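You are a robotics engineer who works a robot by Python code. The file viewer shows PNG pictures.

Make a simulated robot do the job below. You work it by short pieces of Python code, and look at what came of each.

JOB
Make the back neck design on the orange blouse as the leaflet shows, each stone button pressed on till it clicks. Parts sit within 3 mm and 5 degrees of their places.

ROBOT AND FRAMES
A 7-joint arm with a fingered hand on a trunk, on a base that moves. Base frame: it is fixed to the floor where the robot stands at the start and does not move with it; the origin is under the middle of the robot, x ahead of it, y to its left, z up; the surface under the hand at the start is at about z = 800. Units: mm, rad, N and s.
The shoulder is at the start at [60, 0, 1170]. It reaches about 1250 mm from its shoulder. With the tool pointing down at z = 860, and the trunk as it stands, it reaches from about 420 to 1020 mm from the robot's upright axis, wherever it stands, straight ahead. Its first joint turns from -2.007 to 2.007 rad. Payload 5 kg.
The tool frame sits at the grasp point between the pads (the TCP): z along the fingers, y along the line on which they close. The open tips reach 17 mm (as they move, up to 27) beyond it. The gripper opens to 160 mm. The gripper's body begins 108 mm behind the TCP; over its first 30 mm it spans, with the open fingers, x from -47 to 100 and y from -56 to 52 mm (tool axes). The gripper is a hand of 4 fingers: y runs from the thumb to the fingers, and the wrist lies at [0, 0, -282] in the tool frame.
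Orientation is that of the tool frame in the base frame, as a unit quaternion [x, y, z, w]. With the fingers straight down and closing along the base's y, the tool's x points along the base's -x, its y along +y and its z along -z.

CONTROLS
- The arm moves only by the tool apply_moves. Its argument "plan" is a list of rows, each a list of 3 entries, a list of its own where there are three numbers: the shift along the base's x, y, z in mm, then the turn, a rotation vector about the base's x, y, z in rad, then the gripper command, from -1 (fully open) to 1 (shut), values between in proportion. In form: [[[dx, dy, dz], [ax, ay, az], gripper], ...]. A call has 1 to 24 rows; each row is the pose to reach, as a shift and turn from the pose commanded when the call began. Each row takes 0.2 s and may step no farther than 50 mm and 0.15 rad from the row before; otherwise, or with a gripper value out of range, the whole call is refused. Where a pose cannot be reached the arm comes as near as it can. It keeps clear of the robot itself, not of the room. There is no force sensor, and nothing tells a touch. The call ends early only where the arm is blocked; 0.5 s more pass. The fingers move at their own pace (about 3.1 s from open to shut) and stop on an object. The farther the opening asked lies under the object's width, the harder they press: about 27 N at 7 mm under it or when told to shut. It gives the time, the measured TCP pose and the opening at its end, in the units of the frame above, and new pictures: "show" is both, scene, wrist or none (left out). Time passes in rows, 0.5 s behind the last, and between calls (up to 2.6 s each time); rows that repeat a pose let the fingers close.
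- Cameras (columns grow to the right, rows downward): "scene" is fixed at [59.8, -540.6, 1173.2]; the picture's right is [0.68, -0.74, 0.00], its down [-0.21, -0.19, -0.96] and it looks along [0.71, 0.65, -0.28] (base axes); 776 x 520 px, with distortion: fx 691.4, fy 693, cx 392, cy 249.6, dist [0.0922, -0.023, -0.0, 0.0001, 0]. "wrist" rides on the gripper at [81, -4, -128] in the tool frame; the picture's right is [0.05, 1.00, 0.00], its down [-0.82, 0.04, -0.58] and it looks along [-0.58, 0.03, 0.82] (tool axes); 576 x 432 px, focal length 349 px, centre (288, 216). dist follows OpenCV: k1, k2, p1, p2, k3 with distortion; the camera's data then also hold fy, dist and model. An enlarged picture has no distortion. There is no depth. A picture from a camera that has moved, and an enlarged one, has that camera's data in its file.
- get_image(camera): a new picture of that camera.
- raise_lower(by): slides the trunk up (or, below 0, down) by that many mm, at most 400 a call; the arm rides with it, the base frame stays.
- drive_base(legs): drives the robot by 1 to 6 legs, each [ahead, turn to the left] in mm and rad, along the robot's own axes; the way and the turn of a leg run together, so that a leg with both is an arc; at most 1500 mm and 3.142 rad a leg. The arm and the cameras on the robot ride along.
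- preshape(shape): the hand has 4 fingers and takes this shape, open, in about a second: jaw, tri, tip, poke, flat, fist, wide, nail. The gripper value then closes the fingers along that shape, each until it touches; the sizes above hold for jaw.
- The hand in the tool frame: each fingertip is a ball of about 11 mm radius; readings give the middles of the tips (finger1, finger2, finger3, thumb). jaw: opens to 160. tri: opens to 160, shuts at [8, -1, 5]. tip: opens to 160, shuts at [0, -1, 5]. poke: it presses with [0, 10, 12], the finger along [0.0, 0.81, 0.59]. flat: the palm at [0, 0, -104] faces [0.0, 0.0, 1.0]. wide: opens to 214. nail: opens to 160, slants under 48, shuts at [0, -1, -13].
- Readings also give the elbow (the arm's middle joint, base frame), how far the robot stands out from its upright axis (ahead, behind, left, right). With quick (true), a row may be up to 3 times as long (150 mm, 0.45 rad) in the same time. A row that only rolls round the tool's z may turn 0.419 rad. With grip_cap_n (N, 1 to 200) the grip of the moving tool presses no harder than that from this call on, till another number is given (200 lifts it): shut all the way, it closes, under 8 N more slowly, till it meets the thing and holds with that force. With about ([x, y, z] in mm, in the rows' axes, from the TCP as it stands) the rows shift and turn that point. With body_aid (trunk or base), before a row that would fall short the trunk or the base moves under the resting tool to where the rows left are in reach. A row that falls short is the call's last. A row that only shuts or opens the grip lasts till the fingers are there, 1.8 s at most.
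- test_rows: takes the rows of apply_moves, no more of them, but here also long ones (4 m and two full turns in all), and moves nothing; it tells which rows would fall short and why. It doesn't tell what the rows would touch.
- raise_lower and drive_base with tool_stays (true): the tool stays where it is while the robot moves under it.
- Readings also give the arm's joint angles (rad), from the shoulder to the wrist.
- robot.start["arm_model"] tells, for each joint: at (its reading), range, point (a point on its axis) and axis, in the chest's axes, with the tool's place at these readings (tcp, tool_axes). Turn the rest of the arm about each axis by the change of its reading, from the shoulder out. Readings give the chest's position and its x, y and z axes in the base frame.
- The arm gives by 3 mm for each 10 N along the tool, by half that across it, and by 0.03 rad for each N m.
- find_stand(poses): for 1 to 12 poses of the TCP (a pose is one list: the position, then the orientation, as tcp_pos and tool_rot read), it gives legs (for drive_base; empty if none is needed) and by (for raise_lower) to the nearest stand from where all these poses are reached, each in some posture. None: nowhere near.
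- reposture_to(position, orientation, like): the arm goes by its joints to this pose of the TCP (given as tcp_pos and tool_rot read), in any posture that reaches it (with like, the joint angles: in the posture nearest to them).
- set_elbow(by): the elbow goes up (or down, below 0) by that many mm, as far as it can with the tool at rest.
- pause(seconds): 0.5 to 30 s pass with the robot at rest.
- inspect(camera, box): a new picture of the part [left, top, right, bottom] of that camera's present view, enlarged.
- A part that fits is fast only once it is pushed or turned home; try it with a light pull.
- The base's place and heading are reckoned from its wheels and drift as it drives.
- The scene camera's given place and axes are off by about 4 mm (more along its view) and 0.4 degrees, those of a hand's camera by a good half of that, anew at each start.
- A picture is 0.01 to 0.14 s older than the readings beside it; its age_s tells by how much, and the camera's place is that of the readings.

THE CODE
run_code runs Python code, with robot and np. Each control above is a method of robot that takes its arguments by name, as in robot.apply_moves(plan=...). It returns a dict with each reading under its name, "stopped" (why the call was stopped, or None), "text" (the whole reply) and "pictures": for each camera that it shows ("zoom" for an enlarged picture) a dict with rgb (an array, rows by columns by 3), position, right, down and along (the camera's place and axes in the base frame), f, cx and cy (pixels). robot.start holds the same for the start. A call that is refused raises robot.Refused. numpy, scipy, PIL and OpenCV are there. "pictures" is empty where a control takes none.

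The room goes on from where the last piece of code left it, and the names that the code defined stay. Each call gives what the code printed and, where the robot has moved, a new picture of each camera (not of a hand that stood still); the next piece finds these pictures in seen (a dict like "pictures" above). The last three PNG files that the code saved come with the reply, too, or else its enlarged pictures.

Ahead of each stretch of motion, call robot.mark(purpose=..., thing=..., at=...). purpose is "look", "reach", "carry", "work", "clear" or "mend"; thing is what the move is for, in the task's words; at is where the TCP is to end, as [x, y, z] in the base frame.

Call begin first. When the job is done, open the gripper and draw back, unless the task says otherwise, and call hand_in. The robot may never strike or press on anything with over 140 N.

Request:
begin()

```text
The code runs in /workdir/runs/start0.
time_s: 0.0
tcp_pos: [632.1, -89.8, 1096.7]
tool_rot: [0.0, 1.0, 0.001, -0.001]
grip_width: 160.2
shape: jaw
fingertips: [[30.0, 90.0, 7.2], [-0.3, 90.0, 7.0], [-30.0, 89.3, 7.7], [-0.8, -91.9, 3.4]]
joint angles: [0.517, 0.332, 0.433, 1.939, -0.173, 0.908, -1.569]
elbow: [241.0, -82.9, 1630.1]
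trunk travel left (down, up): [-525.0, 465.0]
robot x, y, heading: [-2.1, 0.9, -0.004]
stands out: [685.0, 310.0, 350.0, 350.0]
chest position: [0.3, -1.1, 1169.2]
chest axes: [[1.0, 0.0, -0.0001], [0.0, 1.0, 0.0], [0.0001, 0.0, 1.0]]
at 0 s; pictures: scene, wrist
```

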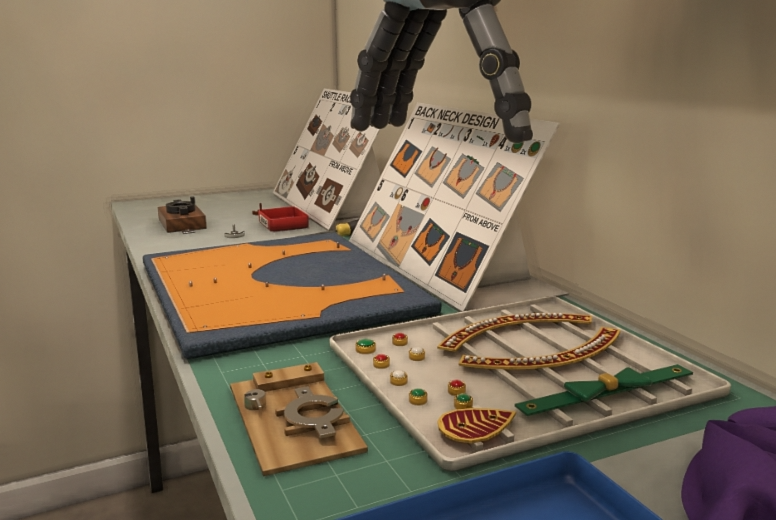

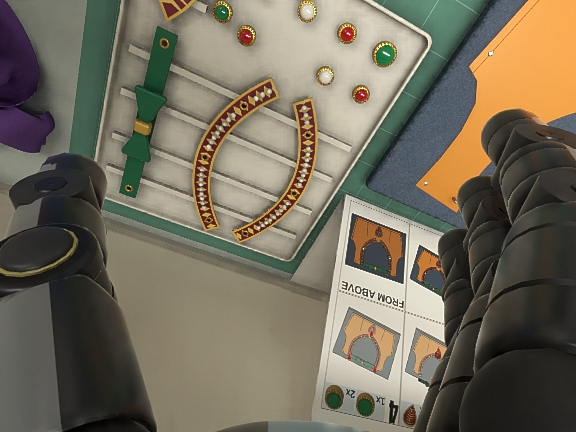

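```python
from PIL import Image
print(robot.start.keys())
print(robot.start['arm_model'])
for k,v in robot.start['pictures'].items():
    print(k,{a:(b if a!='rgb' else b.shape) for a,b in v.items()})
r=robot.inspect(camera='scene',box=[340,90,570,320])
print(r['text'])
z=r['pictures']['zoom'];print({a:(b if a!='rgb' else b.shape) for a,b in z.items()})
Image.fromarray(z['rgb']).save('a.png')
```

```text
dict_keys(['stopped', 'text', 'time_s', 'tcp_pos', 'tool_rot', 'grip_width', 'shape', 'fingertips', 'joint angles', 'elbow', 'trunk travel left (down, up)', 'robot x, y, heading', 'stands out', 'chest position', 'chest axes', 'pictures', 'arm_model'])
{'at': [0.51697, 0.33231, 0.43284, 1.93836, -0.17331, 0.90687, -1.5687], 'range': [[-1.95477, 1.95477], [-0.31416, 2.70526], [-2.56563, 2.56563], [0.03491, 2.56563], [-2.86234, 2.86234], [-2.00713, 2.00713], [-3.00197, 3.00197]], 'point': [[59.9, 0.0, -99.9], [59.9, 0.0, 0.1], [102.4, -24.2, 141.6], [242.6, -83.1, 459.2], [385.0, -90.2, 401.9], [631.8, -89.4, 208.9], [631.9, -89.3, 138.9]], 'axis': [[0.0001, 0.0, -1.0], [0.4943, 0.8693, 0.0], [0.2835, -0.1613, 0.9453], [0.104, 0.9851, 0.1369], [0.7877, 0.0024, -0.616], [-0.0022, 1.0, 0.001], [0.0002, 0.001, -1.0]], 'slides': [False, False, False, False, False, False, False], 'tcp': [631.9, -89.1, -72.9], 'tool_axes': [[-1.0, -0.0001, -0.0002], [-0.0001, 1.0, 0.001], [0.0002, 0.001, -1.0]]}
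scene {'position': array([  59.8, -540.6, 1173.2]), 'right': array([ 0.6751, -0.7377,  0.    ]), 'down': array([-0.2051, -0.1877, -0.9606]), 'along': array([ 0.7086,  0.6485, -0.2781]), 'f': 691.4, 'cx': 392.0, 'cy': 249.6, 'fy': 693.0, 'dist': array([ 0.0922, -0.023 , -0.    ,  0.0001,  0.    ]), 'model': 'radial', 'age_s': 0.111, 'rgb': (520, 776, 3)}
wrist {'position': array([ 552.7,  -91.6, 1223.7]), 'right': array([-0.0512,  0.9987,  0.001 ]), 'down': array([0.8149, 0.0413, 0.5781]), 'along': array([ 0.5773,  0.0304, -0.816 ]), 'f': 348.7, 'cx': 288.0, 'cy': 216.0, 'age_s': 0.082, 'rgb': (432, 576, 3)}
2.27 times; it has an f, cx and cy of its own
{'position': array([  59.8, -540.6, 1173.2]), 'right': array([ 0.6751, -0.7377,  0.    ]), 'down': array([-0.2051, -0.1877, -0.9606]), 'along': array([ 0.7086,  0.6485, -0.2781]), 'f': 1571.5, 'cx': 245.9, 'cy': 359.9, 'age_s': 0.111, 'rgb': (519, 776, 3)}
at 0 s; pictures: a.png
```

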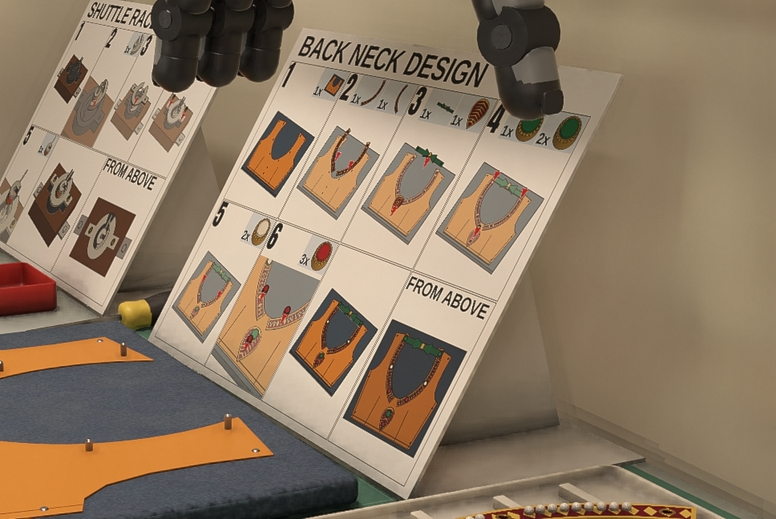

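```python
def zoom(cam,box,name=None):
    r=robot.inspect(camera=cam,box=box)
    z=r['pictures']['zoom']
    if name: Image.fromarray(z['rgb']).save(name)
    return z
z1=zoom('scene',[385,115,475,200],'a.png')
z2=zoom('scene',[445,125,550,215],'b.png')
z3=zoom('scene',[350,180,450,270],'c.png')
```

```text
at 0 s; pictures: a.png, b.png, c.png
```

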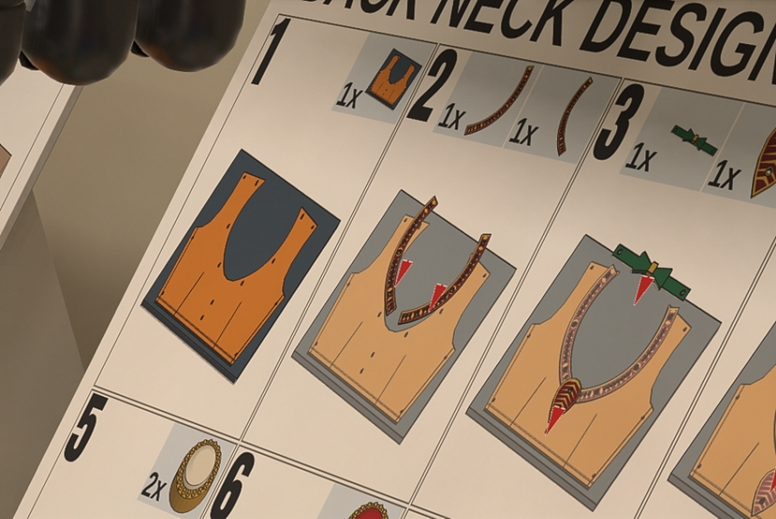

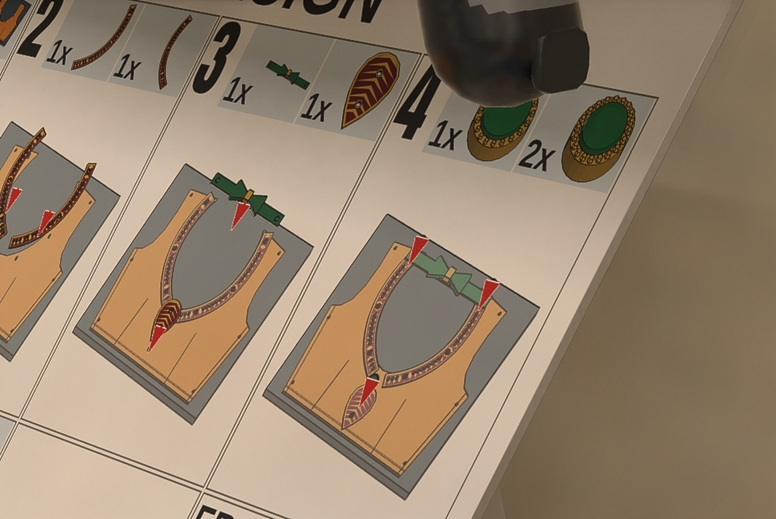

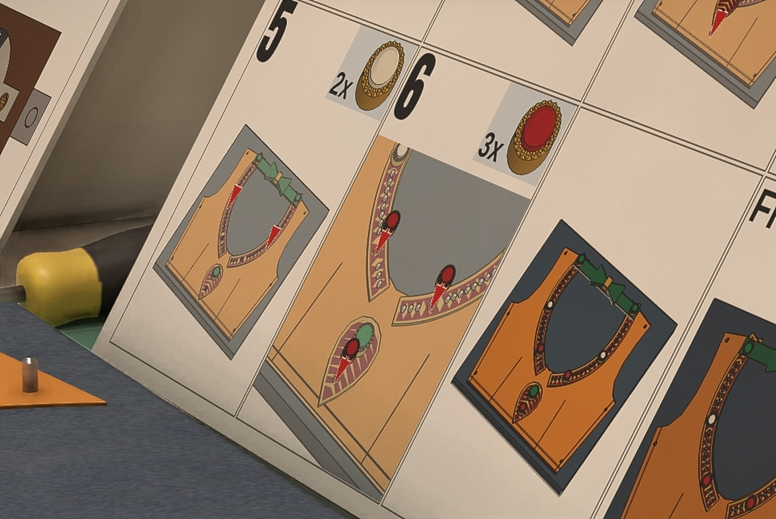

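```python
z4=zoom('scene',[410,205,505,300],'a.png')
z5=zoom('wrist',[330,195,450,295],'b.png')
z6=zoom('wrist',[310,290,460,432],'c.png')
```

```text
at 0 s; pictures: a.png, b.png, c.png
```

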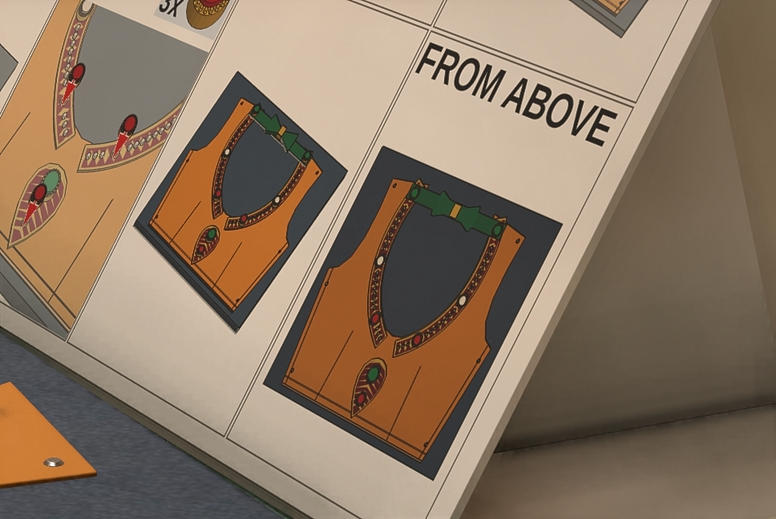

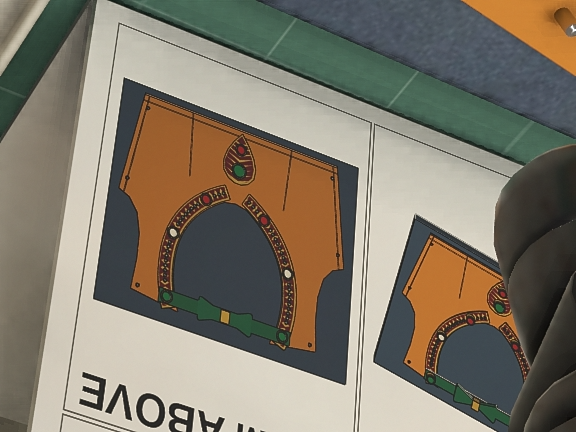

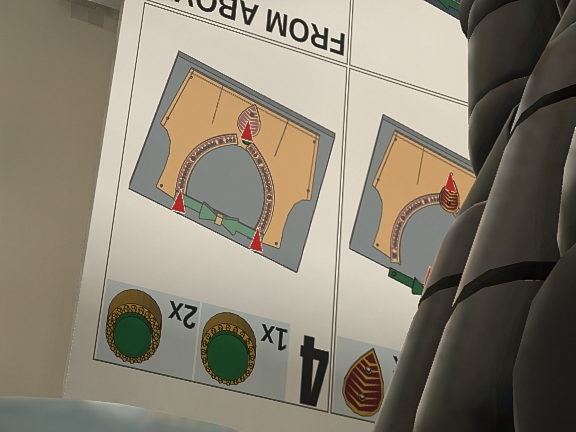

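```python
zb=zoom('scene',[140,225,440,365],'a.png')
zt=zoom('scene',[340,315,540,460],'b.png')
zt2=zoom('scene',[430,295,710,440],'c.png')
```

```text
at 0 s; pictures: a.png, b.png, c.png
```

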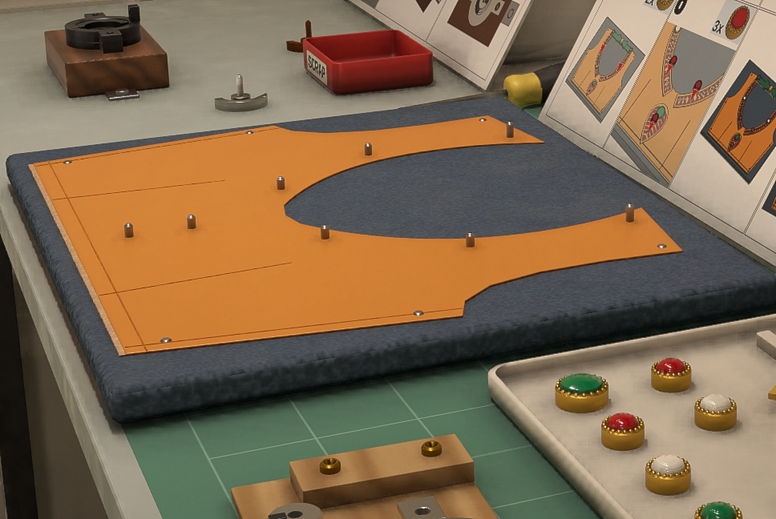

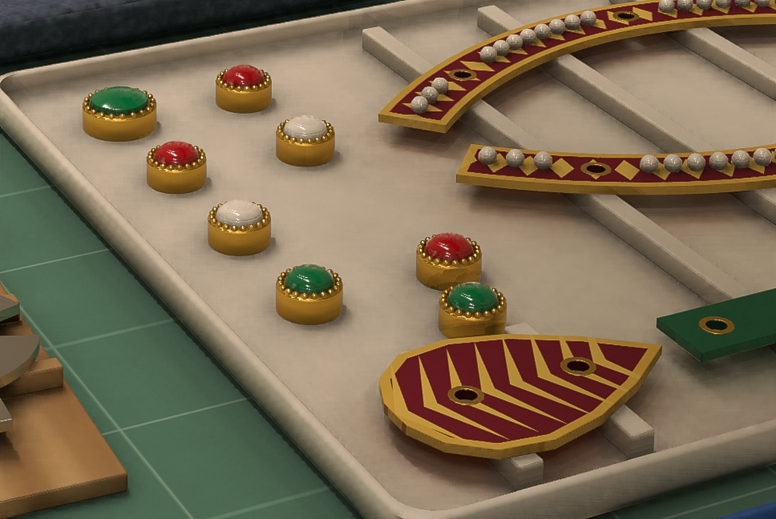

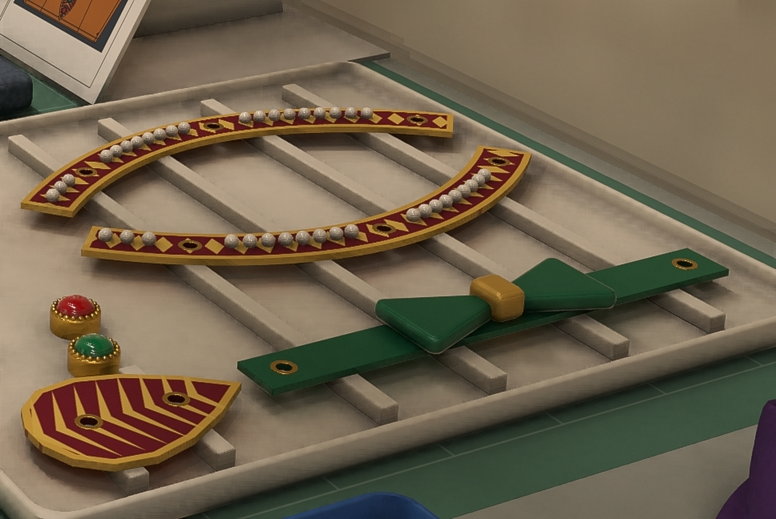

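```python
w1=zoom('wrist',[170,70,340,250],'a.png')
w2=zoom('wrist',[100,0,260,200],'b.png')
w3=zoom('wrist',[280,0,420,110],'c.png')
```

```text
at 0 s; pictures: a.png, b.png, c.png
```

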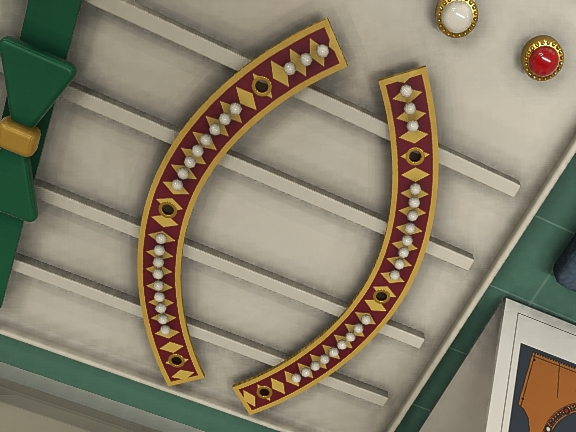

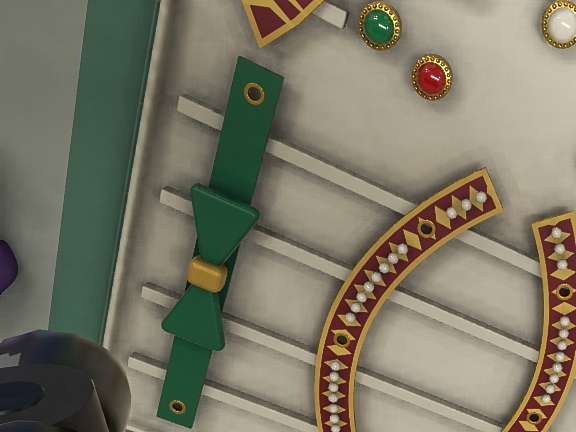

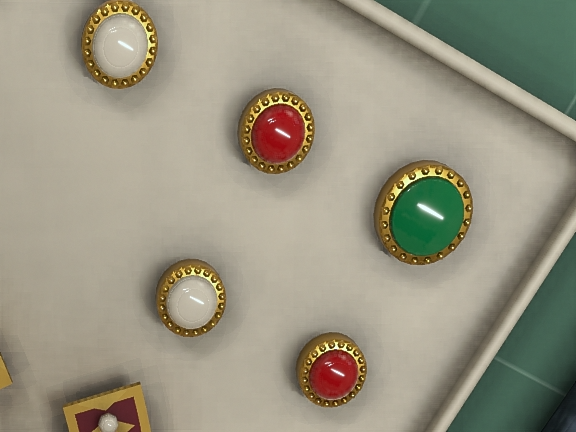

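```python
import cv2
from scipy.spatial.transform import Rotation as Rot
np.set_printoptions(precision=2,suppress=True,linewidth=160)
def ray(c,u,v):
    if 'dist' in c and c['dist'] is not None:
        K=np.array([[c['f'],0,c['cx']],[0,c.get('fy',c['f']),c['cy']],[0,0,1]])
        x,y=cv2.undistortPoints(np.array([[[u,v]]],float),K,np.array(c['dist'],float))[0,0]
    else:
        x=(u-c['cx'])/c['f'];y=(v-c['cy'])/c['f']
    d=np.array(c['along'])+x*np.array(c['right'])+y*np.array(c['down'])
    return np.array(c['position'],float),d/np.linalg.norm(d)
def onz(c,u,v,z):
    o,d=ray(c,u,v);return o+d*(z-o[2])/d[2]
def tri(*obs):
    A=np.zeros((3,3));b=np.zeros(3);rs=[ray(*o) for o in obs]
    for o,d in rs:
        M=np.eye(3)-np.outer(d,d);A+=M;b+=M@o
    p=np.linalg.solve(A,b)
    return p,[float(np.linalg.norm(np.cross(p-o,d))) for o,d in rs]
def proj(c,p):
    q=np.array(p,float)-c['position'];x=q@c['right'];y=q@c['down'];z=q@c['along']
    x=x/z;y=y/z
    if 'dist' in c:
        k=c['dist'];r2=x*x+y*y;s=1+k[0]*r2+k[1]*r2*r2;x=x*s;y=y*s
    return np.array([c['cx']+c['f']*x,c['cy']+c.get('fy',c['f'])*y]).T
S0=robot.start['pictures']['scene'];W0=robot.start['pictures']['wrist']
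P={'A1':((zt2,87,171),(w1,414.5,156)),'A2':((zt2,212,126),(w1,381.5,296)),'A3':((zt2,417,119),(w1,264.5,392)),
'B1':((zt2,190,245),(w1,262,86)),'B2':((zt2,383,228),(w1,168,209)),'B3':((zt2,499,161),(w1,176,360)),
'bow1':((zt2,284,367),(w2,254,93)),'bow2':((zt2,684,263),(w2,177,407)),
'G':((zt,119,98),(w3,428,214)),'R1':((zt,243,75),(w3,334,374)),'R2':((zt,176,152),(w3,279,135)),'W1':((zt,305,126),(w3,192,302)),'W2':((zt,239,212),(w3,119,47)),
'R3':((zt,449,245),(w2,431,77)),'g2':((zt,472,295),(w2,379,25))}
for k,o in P.items(): print(k,*tri(*o))
studs=[(128.5,225),(191,216),(280.5,178),(368,144),(510,124),(325,227),(470,235),(630,205)]
for s in studs: print(onz(zb,*s,830))
```

```text
A1 [713.2  -59.5  827.85] [0.11021571658764788, 0.11021571658770149]
A2 [795.43 -70.95 828.09] [0.14516326288448156, 0.14516326288442571]
A3 [ 867.49 -137.71  827.91] [1.126819633402126, 1.1268196334022655]
B1 [ 682.71 -134.89  826.46] [0.3434073973049398, 0.34340739730491726]
B2 [ 749.57 -185.32  826.73] [0.7978311720051259, 0.7978311720050004]
B3 [ 846.83 -189.2   827.35] [1.28519170472839, 1.285191704728546]
bow1 [ 622.1  -216.43  825.45] [0.5419617740048934, 0.5419617740048238]
bow2 [ 800.89 -290.65  826.42] [1.270316310347721, 1.2703163103478183]
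G [620.22  15.65 826.41] [0.7400935538781058, 0.7400935538779706]
R1 [663.37  -2.28 826.48] [0.6555293628569342, 0.6555293628568958]
R2 [603.51 -26.86 825.47] [0.7997679382774088, 0.7997679382773556]
W1 [646.12 -45.1  826.05] [0.4500440491553253, 0.4500440491552366]
W2 [585.93 -70.12 824.92] [0.7511870561868991, 0.7511870561870699]
R3 [ 610.66 -131.3   825.39] [0.20692064951773134, 0.20692064951783942]
g2 [ 590.56 -154.82  825.12] [0.3111906254713365, 0.3111906254713171]
[596.41 367.68 830.  ]
[630.85 354.79 830.  ]
[713.25 378.01 830.  ]
[800.5  397.92 830.  ]
[900.53 363.64 830.  ]
[672.34 279.3  830.  ]
[720.2  205.76 830.  ]
[823.6  175.44 830.  ]
at 0 s; pictures: none, as the robot has not moved
```

```python
sa=zoom('scene',[175,245,295,325],'a.png')
sb=zoom('scene',[260,230,400,310],'b.png')
wa=zoom('wrist',[405,140,501,212],'c.png')
```

```text
at 0 s; pictures: a.png, b.png, c.png
```

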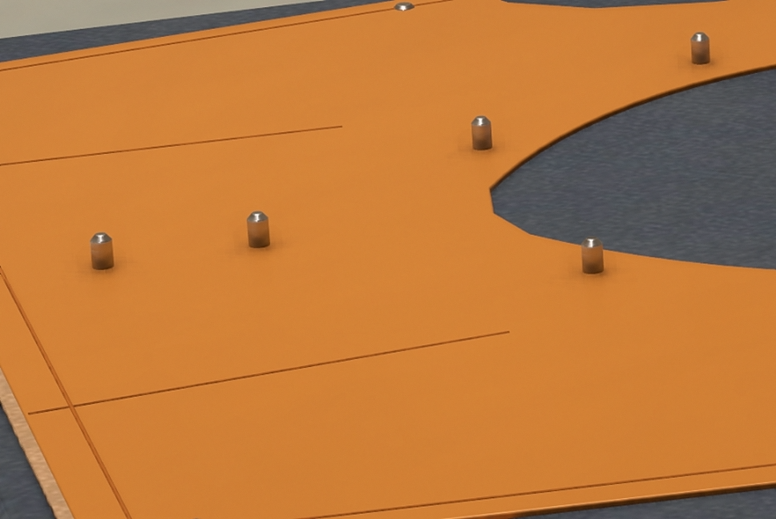

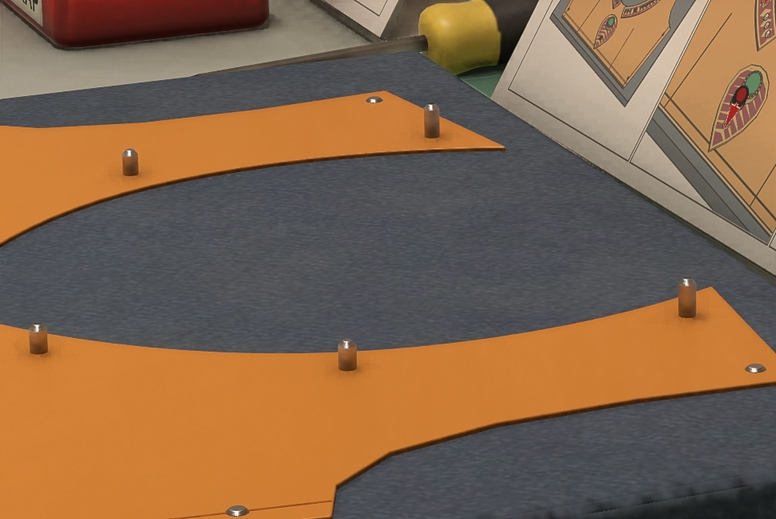

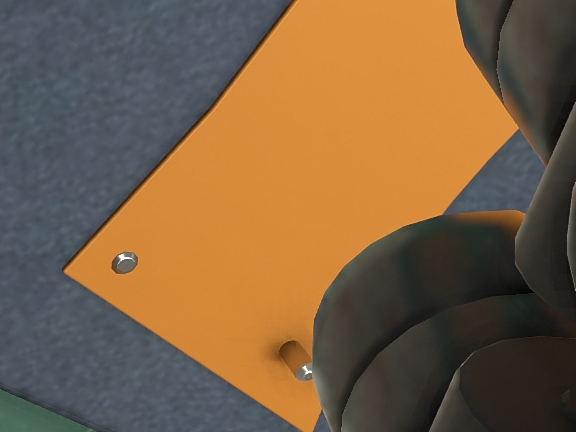

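```python
print('tip',tri((sb,687,281),(wa,305,373)))
print('base',tri((sb,687.5,314),(wa,290,351)))
print('pin',tri((sb,755,367),(wa,125,263)))
wb=zoom('wrist',[450,20,546,92],'a.png')
zl=zoom('scene',[425,385,535,460],'b.png')
zc=zoom('scene',[350,322,450,390],'c.png')
```

```text
tip (array([785.32, 137.95, 847.5 ]), [1.266439326459814, 1.2664393264598606])
base (array([786.  , 138.63, 837.73]), [1.131656236592468, 1.1316562365924832])
pin (array([766.14,  96.21, 837.74]), [0.8707213589745839, 0.87072135897463])
at 0 s; pictures: a.png, b.png, c.png
```

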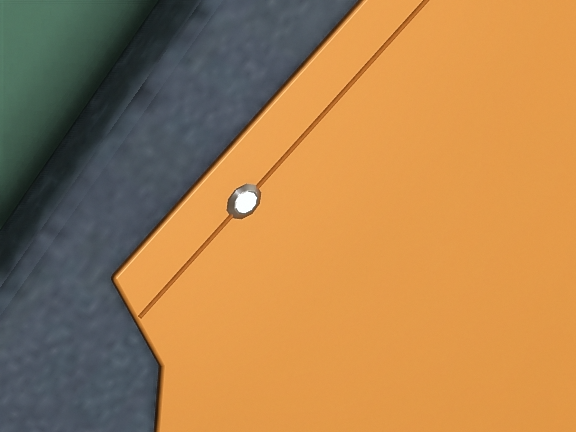

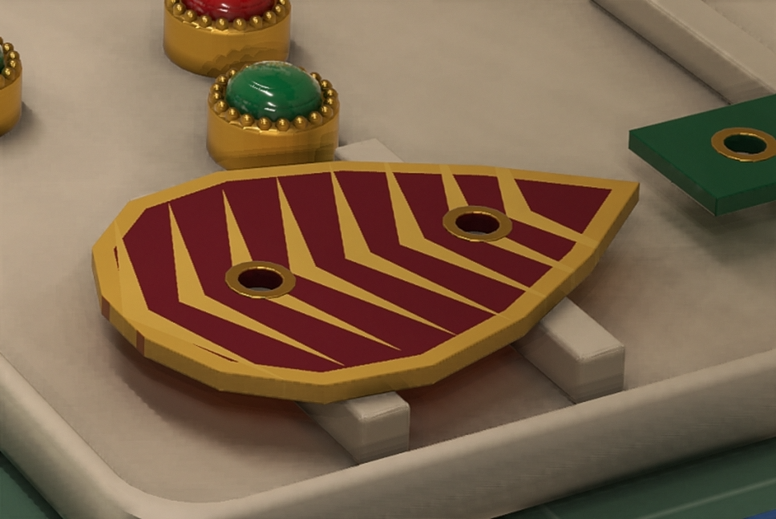

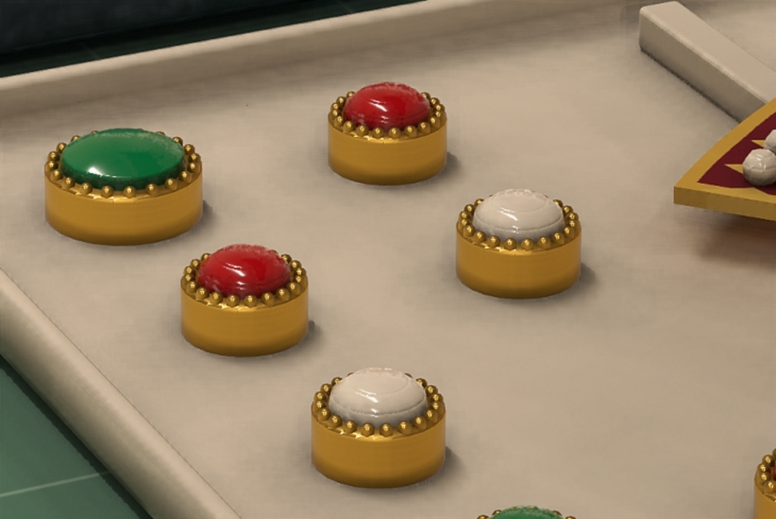

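```python
print('pin2',tri((sb,237,510),(wb,244,202)))
ZB=837.5
base={'leaf_lo':(sa,102.5,264.5),'leaf_hi':(sa,259,243),'L1':(sa,482,146),'L2':(sa,701,60.5),'L3':(sb,432,134.5),'R1':(sa,593,269),'R2':(sb,347.5,366.5),'R3':(sb,687.5,314)}
tips={'leaf_lo':235,'leaf_hi':213,'L1':118,'L2':34,'L3':105.5,'R1':239,'R2':341,'R3':280}
ST={}
for k,(c,u,v) in base.items():
    p=onz(c,u,v,ZB);ST[k]=p
    o,d=ray(c,u,tips[k]); t=np.linalg.norm((p-o)[:2])/np.linalg.norm(d[:2])
    print(k,p,'h',(o+d*t)[2]-ZB,'mm/px',np.dot(p-o,c['along'])/c['f'])
for a,b in [('leaf_lo','leaf_hi'),('L1','L2'),('L2','L3'),('R1','R2'),('R2','R3'),('R3','L3')]:
    d=ST[b]-ST[a];print(a,b,np.linalg.norm(d),np.degrees(np.arctan2(d[1],d[0])))
l1=onz(zl,260,279,825.3);l2=onz(zl,477,223,825.3);print(l1,l2,np.linalg.norm(l1-l2),onz(zl,639,182,825.3),onz(zl,93,255,825.3))
def hgt(c,p,u,v):
    o,d=ray(c,u,v); t=np.linalg.norm((p-o)[:2])/np.linalg.norm(d[:2]);return (o+d*t)[2]
def mmpp(c,p): return np.dot(np.array(p)-c['position'],c['along'])/c['f']
for nm,p,(u0,u1),(vt,vb,vtop) in [('G',[620.2,15.6,826],(45,202),(165,213,128)),('R2',[603.5,-26.9,825],(181,308),(281,327,244)),('W2',[585.9,-70.1,825],(311,445),(407,456,368))]:
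    p=np.array(p);print(nm,'dia',(u1-u0)*mmpp(zc,p),[hgt(zc,p,(u0+u1)/2,v) for v in (vt,vb,vtop)])
print('hole',44*mmpp(zl,l1),'thick',17*mmpp(zl,l1),'rail',50*mmpp(zl,l1), 'g small',132*mmpp(zl,[590,-155,825]))
print('band w',np.linalg.norm(onz(w1,379,80,827.5)-onz(w1,426,66,827.5)),np.linalg.norm(onz(w1,328,17,827)-onz(w1,347,66,827)),'bow w',np.linalg.norm(onz(w2,239,56,825.5)-onz(w2,284,76,825.5)))
```

```text
pin2 (array([611.83, 121.71, 835.35]), [1.7174624224308814, 1.7174624224308743])
leaf_lo [574.45 330.89 837.5 ] h 7.001569502550183 mm/px 0.2266980444708038
leaf_hi [607.03 317.61 837.5 ] h 7.223023788191995 mm/px 0.22990416956762466
L1 [686.19 340.18 837.5 ] h 7.173240104810475 mm/px 0.2455740889333838
L2 [769.44 358.46 837.5 ] h 7.195731366827545 mm/px 0.2612707291107553
L3 [861.08 321.43 837.5 ] h 9.547696169558208 mm/px 0.31736512058725513
R1 [647.59 246.38 837.5 ] h 7.133382965297187 mm/px 0.22603768786881165
R2 [694.21 176.35 837.5 ] h 7.055527234491819 mm/px 0.26213813621656784
R3 [785.79 139.98 837.5 ] h 9.757225779932469 mm/px 0.2728834415603065
leaf_lo leaf_hi 35.188029710403725 -22.186716024587746
L1 L2 85.23268534262334 12.38694391605523
L2 L3 98.84084284467137 -21.99919390865181
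R1 R2 84.13091433654505 -56.34681477653881
R2 R3 98.53626969381716 -21.65631515506622
R3 L3 196.44969908954195 67.4659072900248
[ 544.86 -187.41  825.3 ] [ 577.71 -200.8   825.3 ] 35.47676253492293 [ 602.99 -211.31  825.3 ] [ 534.32 -166.36  825.3 ]
G dia 25.17750900422337 [np.float64(824.3841832098358), np.float64(816.0185493059394), np.float64(830.8018196874546)]
R2 dia 19.434032028155794 [np.float64(823.2679498852315), np.float64(815.5663196562319), np.float64(829.4335444679557)]
W2 dia 19.48686051994369 [np.float64(822.9815859589444), np.float64(815.1259253150818), np.float64(829.2025814811152)]
hole 6.072162393039886 thick 2.3460627427654104 rail 6.900184537545324 g small 19.660847936678074
band w 22.876737409572446 23.44844842893252 bow w 21.22086823352074
at 0 s; pictures: none, as the robot has not moved
```

```python
robot.mark(purpose='reach',thing='left neck band',at=[790,-75,830])
r=robot.preshape(shape='nail')
print(r['text'])
h=zoom('scene',[330,0,560,160],'a.png')
```

```text
time_s: 0.9
tcp_pos: [632.1, -89.8, 1096.7]
tool_rot: [0.0, 1.0, 0.001, -0.001]
grip_width: 160.2
shape: nail
fingertips: [[30.2, 118.1, -9.4], [-0.3, 90.0, 7.0], [-30.0, 117.9, -9.0], [0.9, -93.4, 3.8]]
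joint angles: [0.517, 0.332, 0.433, 1.939, -0.173, 0.908, -1.569]
elbow: [241.0, -82.9, 1630.1]
trunk travel left (down, up): [-525.0, 465.0]
robot x, y, heading: [-2.1, 0.9, -0.004]
stands out: [685.0, 310.0, 350.0, 350.0]
chest position: [0.3, -1.1, 1169.2]
chest axes: [[1.0, 0.0, -0.0001], [0.0, 1.0, 0.0], [0.0001, 0.0, 1.0]]
at 1 s; pictures: scene, wrist, a.png
```

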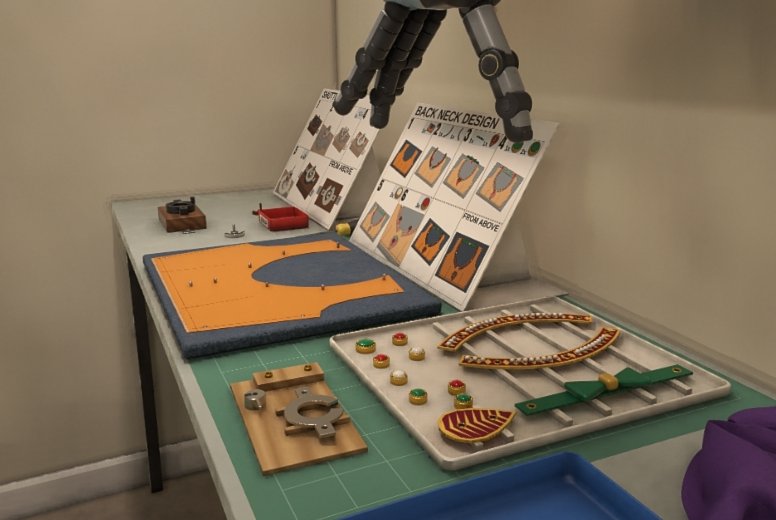

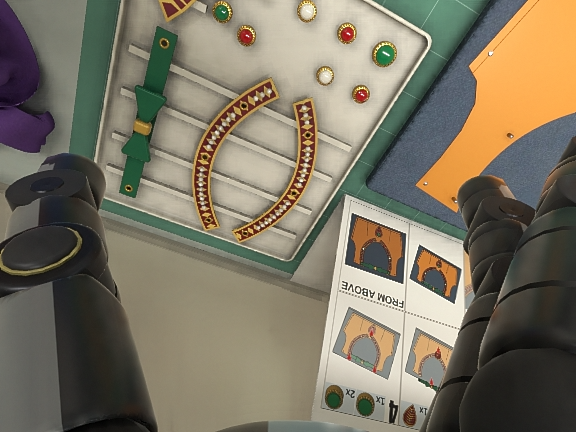

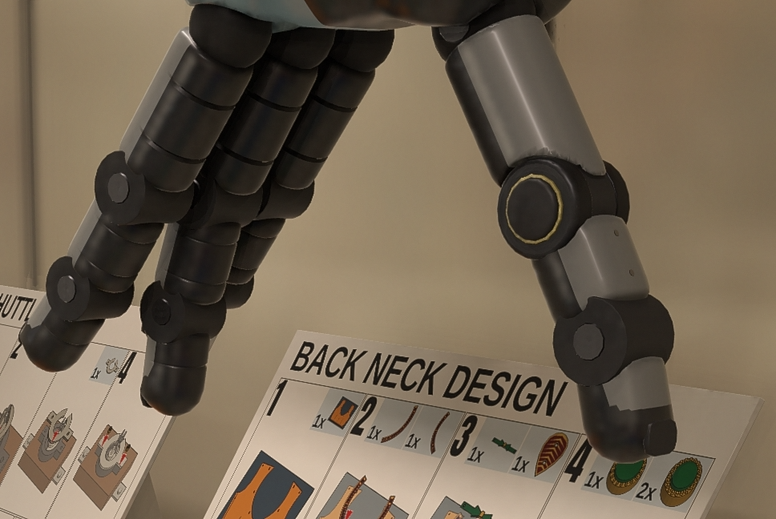

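```python
for nm,a,b in [('r1',(110,8),(518,187)),('r2',(80,91),(471,260)),('r3',(45,186),(422,338)),('r4',(20,261),(387,396))]:
    pa,pb=onz(w1,*a,824.5),onz(w1,*b,824.5);d=pb-pa;print(nm,pa,pb,np.degrees(np.arctan2(d[1],d[0])))
u=np.array([np.cos(np.radians(-22.5)),np.sin(np.radians(-22.5)),0])
print([onz(w1,*a,824.5)@u for a in [(110,8),(518,187),(80,91),(471,260),(45,186),(422,338),(20,261),(387,396)]])
HA=[onz(w1,*q,827.5) for q in [(414.5,156),(381.5,296),(264.5,392)]]
HB=[onz(w1,*q,827) for q in [(262,86),(168,209),(176,360)]]
print(np.array(HA),np.array(HA)@u);print(np.array(HB),np.array(HB)@u)
for q in [(403,73),(243,401),(338,42),(186,382)]:print(onz(w1,*q,827.3))
R0=Rot.from_quat([0,1,0,0])
def Ryaw(deg,tilt=0):
    return Rot.from_rotvec([0,0,np.radians(deg)])*R0*Rot.from_rotvec([np.radians(tilt),0,0])
def gw(w): return float(np.clip(1-w/80,-1,1))
CMD={'p':np.array([632.1,-89.8,1096.7]),'R':Rot.from_quat([0,1,0.001,-0.001]),'g':-1.0}
LOG=[]
def send(poses,show=None,**kw):
    # poses: list of (p,R,g)
    out=None
    for i in range(0,len(poses),24):
        ch=poses[i:i+24]
        plan=[[list(map(float,np.array(p)-CMD['p'])),list(map(float,(R*CMD['R'].inv()).as_rotvec())),float(g)] for p,R,g in ch]
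        a=dict(plan=plan,**kw)
        if show and i+24>=len(poses): a['show']=show
        out=robot.apply_moves(**a)
        CMD['p']=np.array(ch[-1][0],float);CMD['R']=ch[-1][1];CMD['g']=ch[-1][2]
        LOG.append({k:v for k,v in out.items() if k!='pictures'})
        if out['stopped']:
            print('STOPPED',out['stopped']);print(out['text']);break
    global LAST;LAST=out
    e=(Rot.from_quat(out['tool_rot'])*CMD['R'].inv()).as_rotvec()
    print('t',out['time_s'],'tcp',out['tcp_pos'],'err',np.array(out['tcp_pos'])-CMD['p'],'roterr(mrad)',e*1000,'w',out['grip_width'],'tips',out['fingertips'][1],out['fingertips'][3])
    return out
def ease(t): return 0.5-0.5*np.cos(np.pi*t)
def seg(p1,R1=None,g=None,n=None,via=None,start=None,vmax=42,gramp=False):
    p0,Ra,g0=start if start else (CMD['p'],CMD['R'],CMD['g'])
    R1=Ra if R1 is None else R1; g=g0 if g is None else g
    pts=[np.array(p0,float)]+[np.array(v,float) for v in (via or [])]+[np.array(p1,float)]
    def bez(t):
        q=pts
        while len(q)>1:q=[(1-t)*a+t*b for a,b in zip(q,q[1:])]
        return q[0]
    T=np.linspace(0,1,201);C=np.array([bez(t) for t in T]);s=np.r_[0,np.cumsum(np.linalg.norm(np.diff(C,axis=0),axis=1))]
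    rv=(R1*Ra.inv()).as_rotvec()
    nn=int(np.ceil(max(s[-1]*1.571/vmax,np.linalg.norm(rv)*1.571/0.14,1)))
    n=max(n or 1,nn)
    o=[]
    for i in range(1,n+1):
        f=ease(i/n)
        p=np.array([np.interp(f*s[-1],s,C[:,k]) for k in range(3)]) if s[-1]>1e-6 else pts[-1]
        o.append((p,Rot.from_rotvec(rv*f)*Ra,g0+(g-g0)*i/n if gramp else g))
    return o
```

```text
r1 [ 651.13 -202.87  824.5 ] [728.49  -4.64 824.5 ] 68.68268230924672
r2 [ 689.94 -221.99  824.5 ] [772.18 -23.51 824.5 ] 67.49276476356684
r3 [ 740.25 -247.1   824.5 ] [824.74 -45.51 824.5 ] 67.2608768274322
r4 [ 785.21 -268.15  824.5 ] [868.46 -62.96 824.5 ] 67.91775371486325
[np.float64(679.1994207618153), np.float64(674.8073780361146), np.float64(722.3739481483068), np.float64(722.4010786095099), np.float64(778.4667592922104), np.float64(779.378997234774), np.float64(828.0561330790996), np.float64(826.4416189248738)]
[[ 713.26  -59.39  827.5 ]
 [ 795.67  -70.81  827.5 ]
 [ 866.74 -136.95  827.5 ]] [681.7  762.2  853.17]
[[ 682.28 -134.58  827.  ]
 [ 748.8  -184.63  827.  ]
 [ 845.89 -188.29  827.  ]] [681.85 762.46 853.55]
[672.68 -68.22 827.3 ]
[ 874.5  -150.12  827.3 ]
[660.08 -99.18 827.3 ]
[ 861.66 -183.57  827.3 ]
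at 1 s; pictures: none, as the robot has not moved
```

```python
gA=np.array([790.1,-68.5,827.5])
robot.mark(purpose='reach',thing='left neck band',at=[790,-68.5,880])
r=send(seg([790.1,-68.5,880],Ryaw(-22),gw(35),n=13,via=[[780,-72,1010]]))
print(r['text'])
h=zoom('scene',[430,190,640,345],'a.png')
```

```text
STOPPED stopped in row 7: the arm was blocked; the commanded pose is now the measured one
time_s: 2.8
tcp_pos: [710.3, -76.0, 1034.6]
tool_rot: [0.069, 0.998, 0.002, -0.006]
grip_width: 67.1
shape: nail
fingertips: [[29.8, 125.7, -15.4], [-0.1, 35.8, -9.9], [-29.8, 125.4, -14.8], [-0.6, -54.6, 4.3]]
joint angles: [0.4, 0.536, 0.368, 1.77, -0.234, 0.89, -1.363]
elbow: [333.0, -98.1, 1578.1]
joints allow a turn about the tool's z of: [5.411, -2.269]
trunk travel left (down, up): [-525.0, 465.0]
robot x, y, heading: [-2.1, 0.9, -0.004]
stands out: [770.0, 310.0, 350.0, 350.0]
chest position: [-0.1, -0.9, 1169.2]
chest axes: [[1.0, 0.0, 0.0003], [0.0, 1.0, -0.0001], [-0.0003, 0.0001, 1.0]]
stopped in row 7: the arm was blocked; the commanded pose is now the measured one
t 2.8 tcp [710.3, -76.0, 1034.6] err [-79.8  -7.5 154.6] roterr(mrad) [  6.23  11.04 245.91] w 67.1 tips [-0.1, 35.8, -9.9] [-0.6, -54.6, 4.3]
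time_s: 2.8
tcp_pos: [710.3, -76.0, 1034.6]
tool_rot: [0.069, 0.998, 0.002, -0.006]
grip_width: 67.1
shape: nail
fingertips: [[29.8, 125.7, -15.4], [-0.1, 35.8, -9.9], [-29.8, 125.4, -14.8], [-0.6, -54.6, 4.3]]
joint angles: [0.4, 0.536, 0.368, 1.77, -0.234, 0.89, -1.363]
elbow: [333.0, -98.1, 1578.1]
joints allow a turn about the tool's z of: [5.411, -2.269]
trunk travel left (down, up): [-525.0, 465.0]
robot x, y, heading: [-2.1, 0.9, -0.004]
stands out: [770.0, 310.0, 350.0, 350.0]
chest position: [-0.1, -0.9, 1169.2]
chest axes: [[1.0, 0.0, 0.0003], [0.0, 1.0, -0.0001], [-0.0003, 0.0001, 1.0]]
stopped in row 7: the arm was blocked; the commanded pose is now the measured one
at 3 s; pictures: scene, wrist, a.png
```

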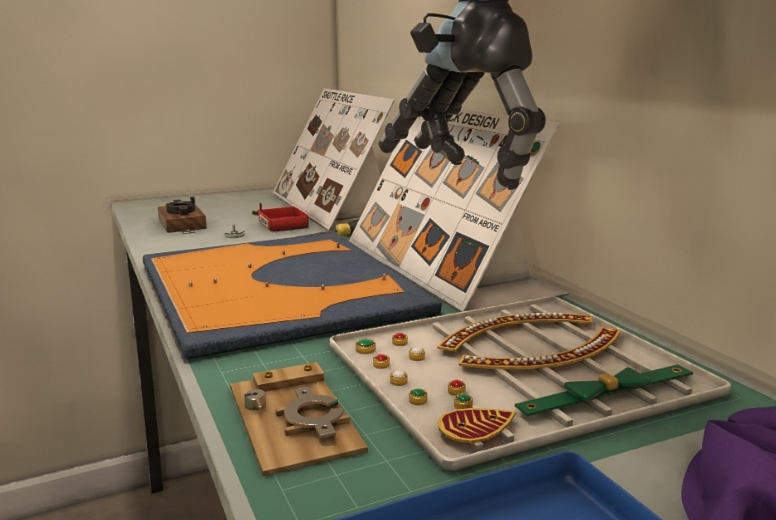

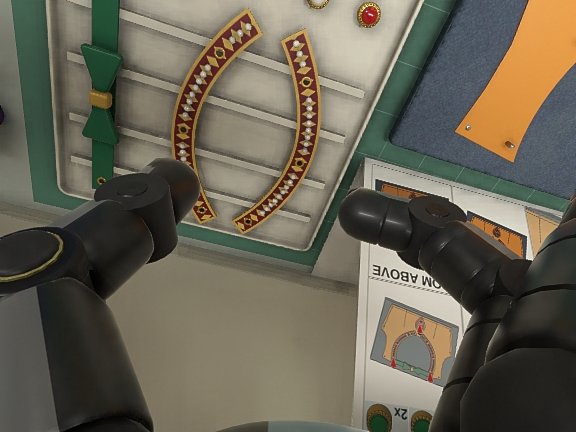

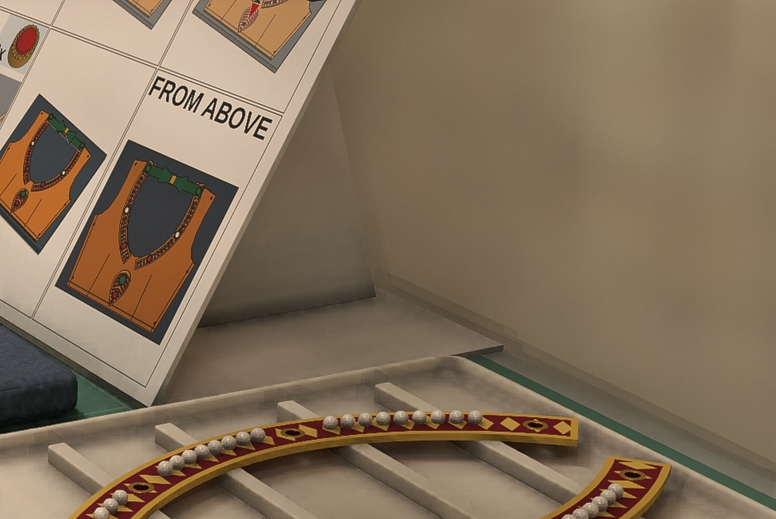

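```python
def sync(out):
    CMD['p']=np.array(out['tcp_pos'],float);CMD['R']=Rot.from_quat(out['tool_rot'])
sync(r)
S1=seen['scene'];W1=seen['wrist']
def enh(im,lo=40,hi=170):
    return np.clip((im.astype(float)-lo)/(hi-lo)*255,0,255).astype(np.uint8)
Image.fromarray(np.vstack([enh(S0['rgb'][:320]),enh(S1['rgb'][:320])])).save('a.png')
t=zoom('scene',[380,0,776,265]);Image.fromarray(enh(t['rgb'],20,170)).save('b.png')
t=zoom('scene',[360,0,600,200],'c.png')
for q in [(540,268),(600,297),(776,385),(115,200),(270,190)]:
    p=onz(S0,*q,808);print(q,p,p@u)
CMD0=dict(CMD)
rows=seg([790.1,-68.5,880],Ryaw(-22),gw(35),n=13,via=[[780,-72,1010]],start=(np.array([632.1,-89.8,1096.7]),R0,-1))
for x in rows:print(x[0])
```

```text
(540, 268) [1079.09   44.56  808.  ] 979.8940473418976
(600, 297) [1013.17  -98.3   808.  ] 973.666047588448
(776, 385) [ 879.76 -370.77  808.  ] 954.6809979337675
(115, 200) [ 852.29 1114.59  808.  ] 360.88032801020387
(270, 190) [1192.99  941.15  808.  ] 742.0187512028372
[ 635.59  -89.38 1094.64]
[ 645.76  -88.15 1088.41]
[ 661.74  -86.21 1077.95]
[ 682.1   -83.7  1063.14]
[ 704.94  -80.85 1044.01]
[ 727.98  -77.9  1020.85]
[748.9  -75.12 994.47]
[765.77 -72.76 966.44]
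[777.63 -70.95 939.04]
[784.75 -69.73 914.8 ]
[788.32 -68.99 895.95]
[789.75 -68.61 884.06]
[790.1 -68.5 880. ]
at 4 s; pictures: a.png, b.png, c.png
```

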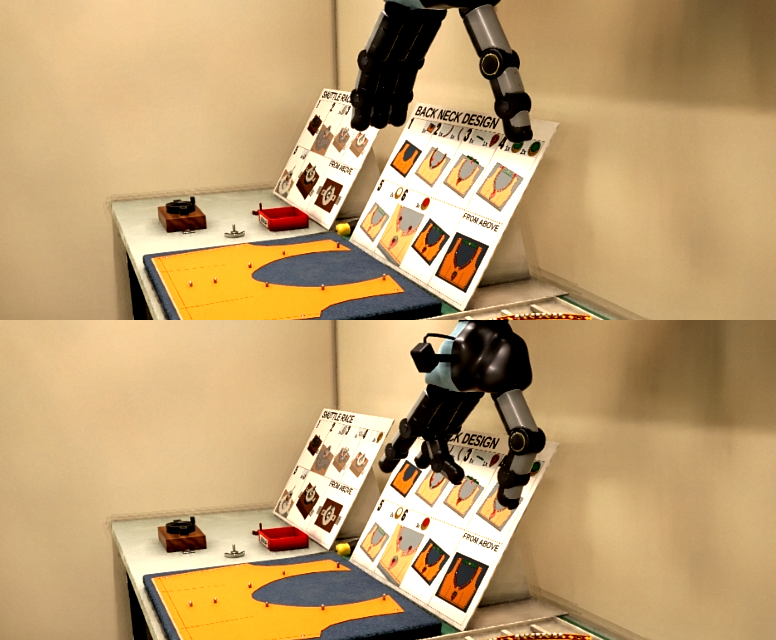

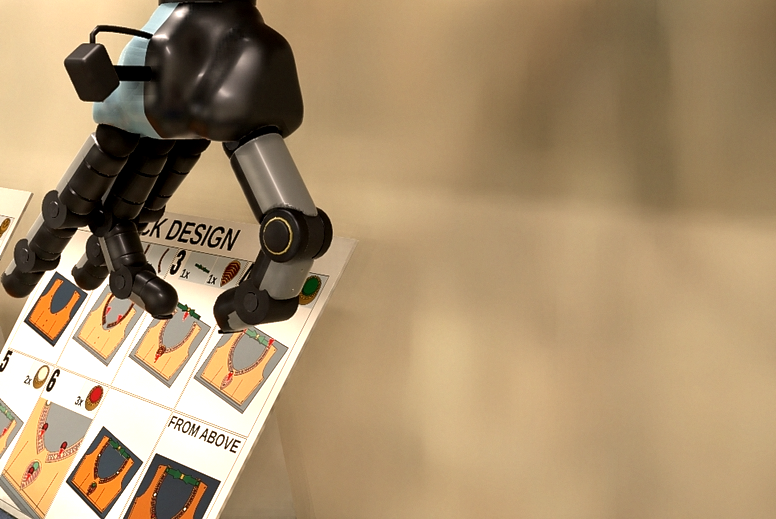

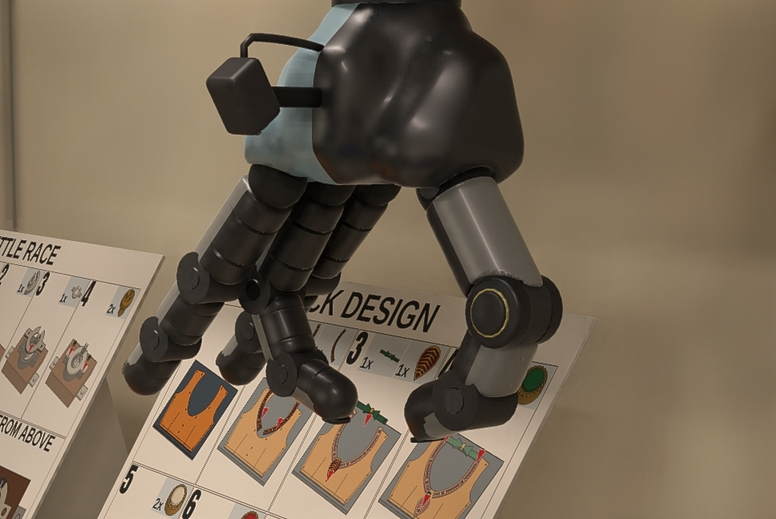

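```python
def onplane(c,uu,vv,n,d0):
    o,d=ray(c,uu,vv);return o+d*(d0-o@n)/(d@n)
for q in [(540,90),(600,95),(700,104),(776,110),(337,0),(560,0),(776,0)]:
    print(q,onplane(S0,*q,u,970))
print('leaflet corner',tri((S0,464,311),(W0,345,195),(W1,365,157)))
g=cv2.GaussianBlur(S1['rgb'].astype(np.float32).mean(2),(0,0),2)
Image.fromarray(cv2.applyColorMap(np.clip((g-60)/110*255,0,255).astype(np.uint8),cv2.COLORMAP_TURBO)[...,::-1]).save('a.png')
r=robot.get_image(camera='wrist');print(r['text']);Image.fromarray(r['pictures']['wrist']['rgb']).save('b.png')
th=np.radians(85)
Rl=Rot.from_rotvec([0,0,np.radians(-15)])*Rot.from_rotvec([0,-th,0])*R0
pl=np.array([440,-70,1160])+Rl.apply([0,0,282]);print(pl)
print(robot.test_rows(plan=[[list(pl-CMD['p']),list((Rl*CMD['R'].inv()).as_rotvec()),gw(35)]])['text'])
```

```text
(540, 90) [1076.66   64.56 1106.67]
(600, 95) [1022.66  -65.81 1106.22]
(700, 104) [ 955.55 -227.82 1104.41]
(776, 110) [ 917.49 -319.71 1103.97]
(337, 0) [1427.24  910.92 1293.02]
(560, 0) [1063.55   32.91 1239.63]
(776, 0) [ 925.72 -299.85 1216.02]
leaflet corner (array([798.31,  -1.69, 820.84]), [0.15787781231619633, 0.7502253383583911, 0.7301777775753929])
taken
[ 711.35 -142.71 1135.42]
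every row is in reach
fingertips at the last pose, as now bent (base frame): [[728.0, -22.0, 1108.0], [706.0, -118.0, 1137.0], [733.0, -23.0, 1167.0], [693.0, -175.0, 1137.0]]
at 4 s; pictures: scene, wrist, a.png, b.png
```

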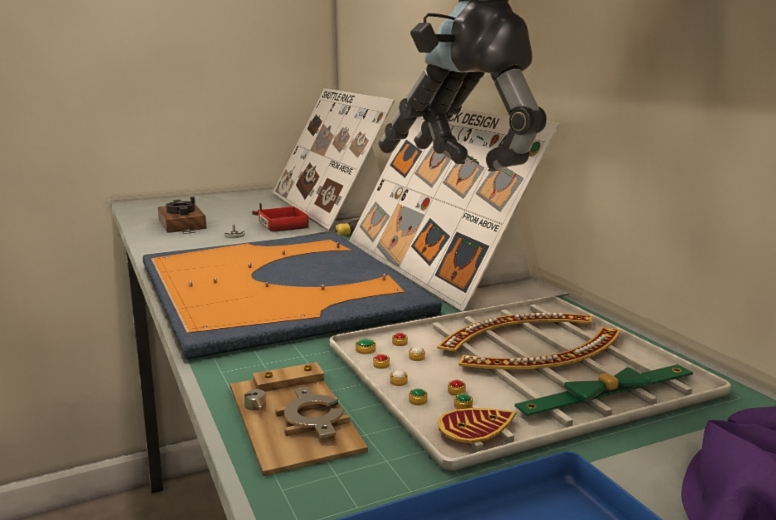

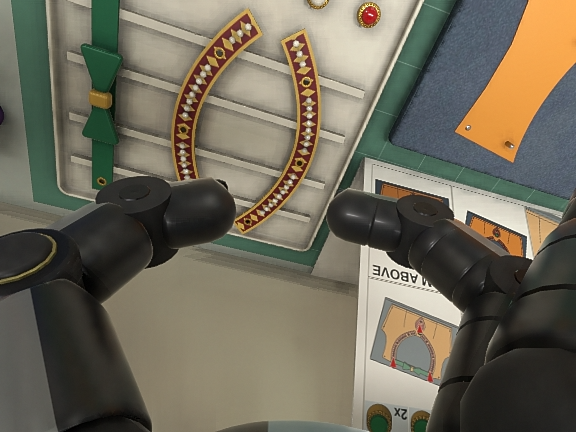

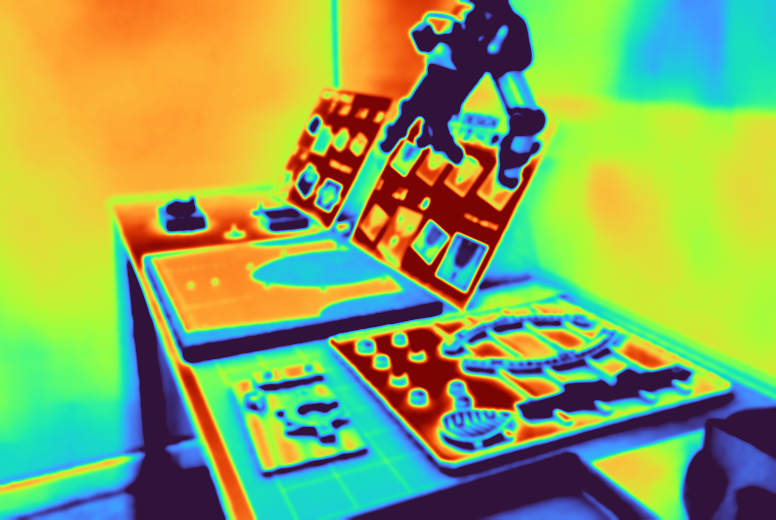

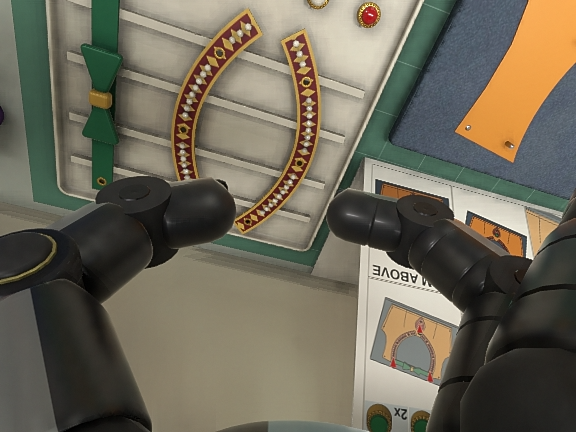

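```python
print(r.keys())
n1=zoom('scene',[420,110,540,190],'a.png')
n2=zoom('wrist',[180,140,390,270],'b.png')
VIEWS=[]
def keep(cam,box,tag,name=None):
    z=zoom(cam,box,name);z['tag']=tag;z['cam']=cam;z['box']=box;z['tcp']=np.array(LAST['tcp_pos']);z['rot']=np.array(LAST['tool_rot']);VIEWS.append(z);return z
v1=keep('wrist',[160,20,340,235],'p1','c.png')
v1b=keep('wrist',[440,100,536,172],'p1')
v1c=keep('wrist',[290,0,400,60],'p1')
print({a:b for a,b in v1.items() if a!='rgb'})
```

```text
dict_keys(['stopped', 'text', 'taken', 'pictures'])
{'position': array([ 632.3,  -71.9, 1163.3]), 'right': array([0.08, 1.  , 0.  ]), 'down': array([ 0.82, -0.07,  0.57]), 'along': array([ 0.56, -0.05, -0.82]), 'f': 700.6, 'cx': 364.4, 'cy': 393.8, 'age_s': 0.112, 'tag': 'p1', 'cam': 'wrist', 'box': [160, 20, 340, 235], 'tcp': array([ 710.3,  -76. , 1034.6]), 'rot': array([ 0.07,  1.  ,  0.  , -0.01])}
at 4 s; pictures: a.png, b.png, c.png
```

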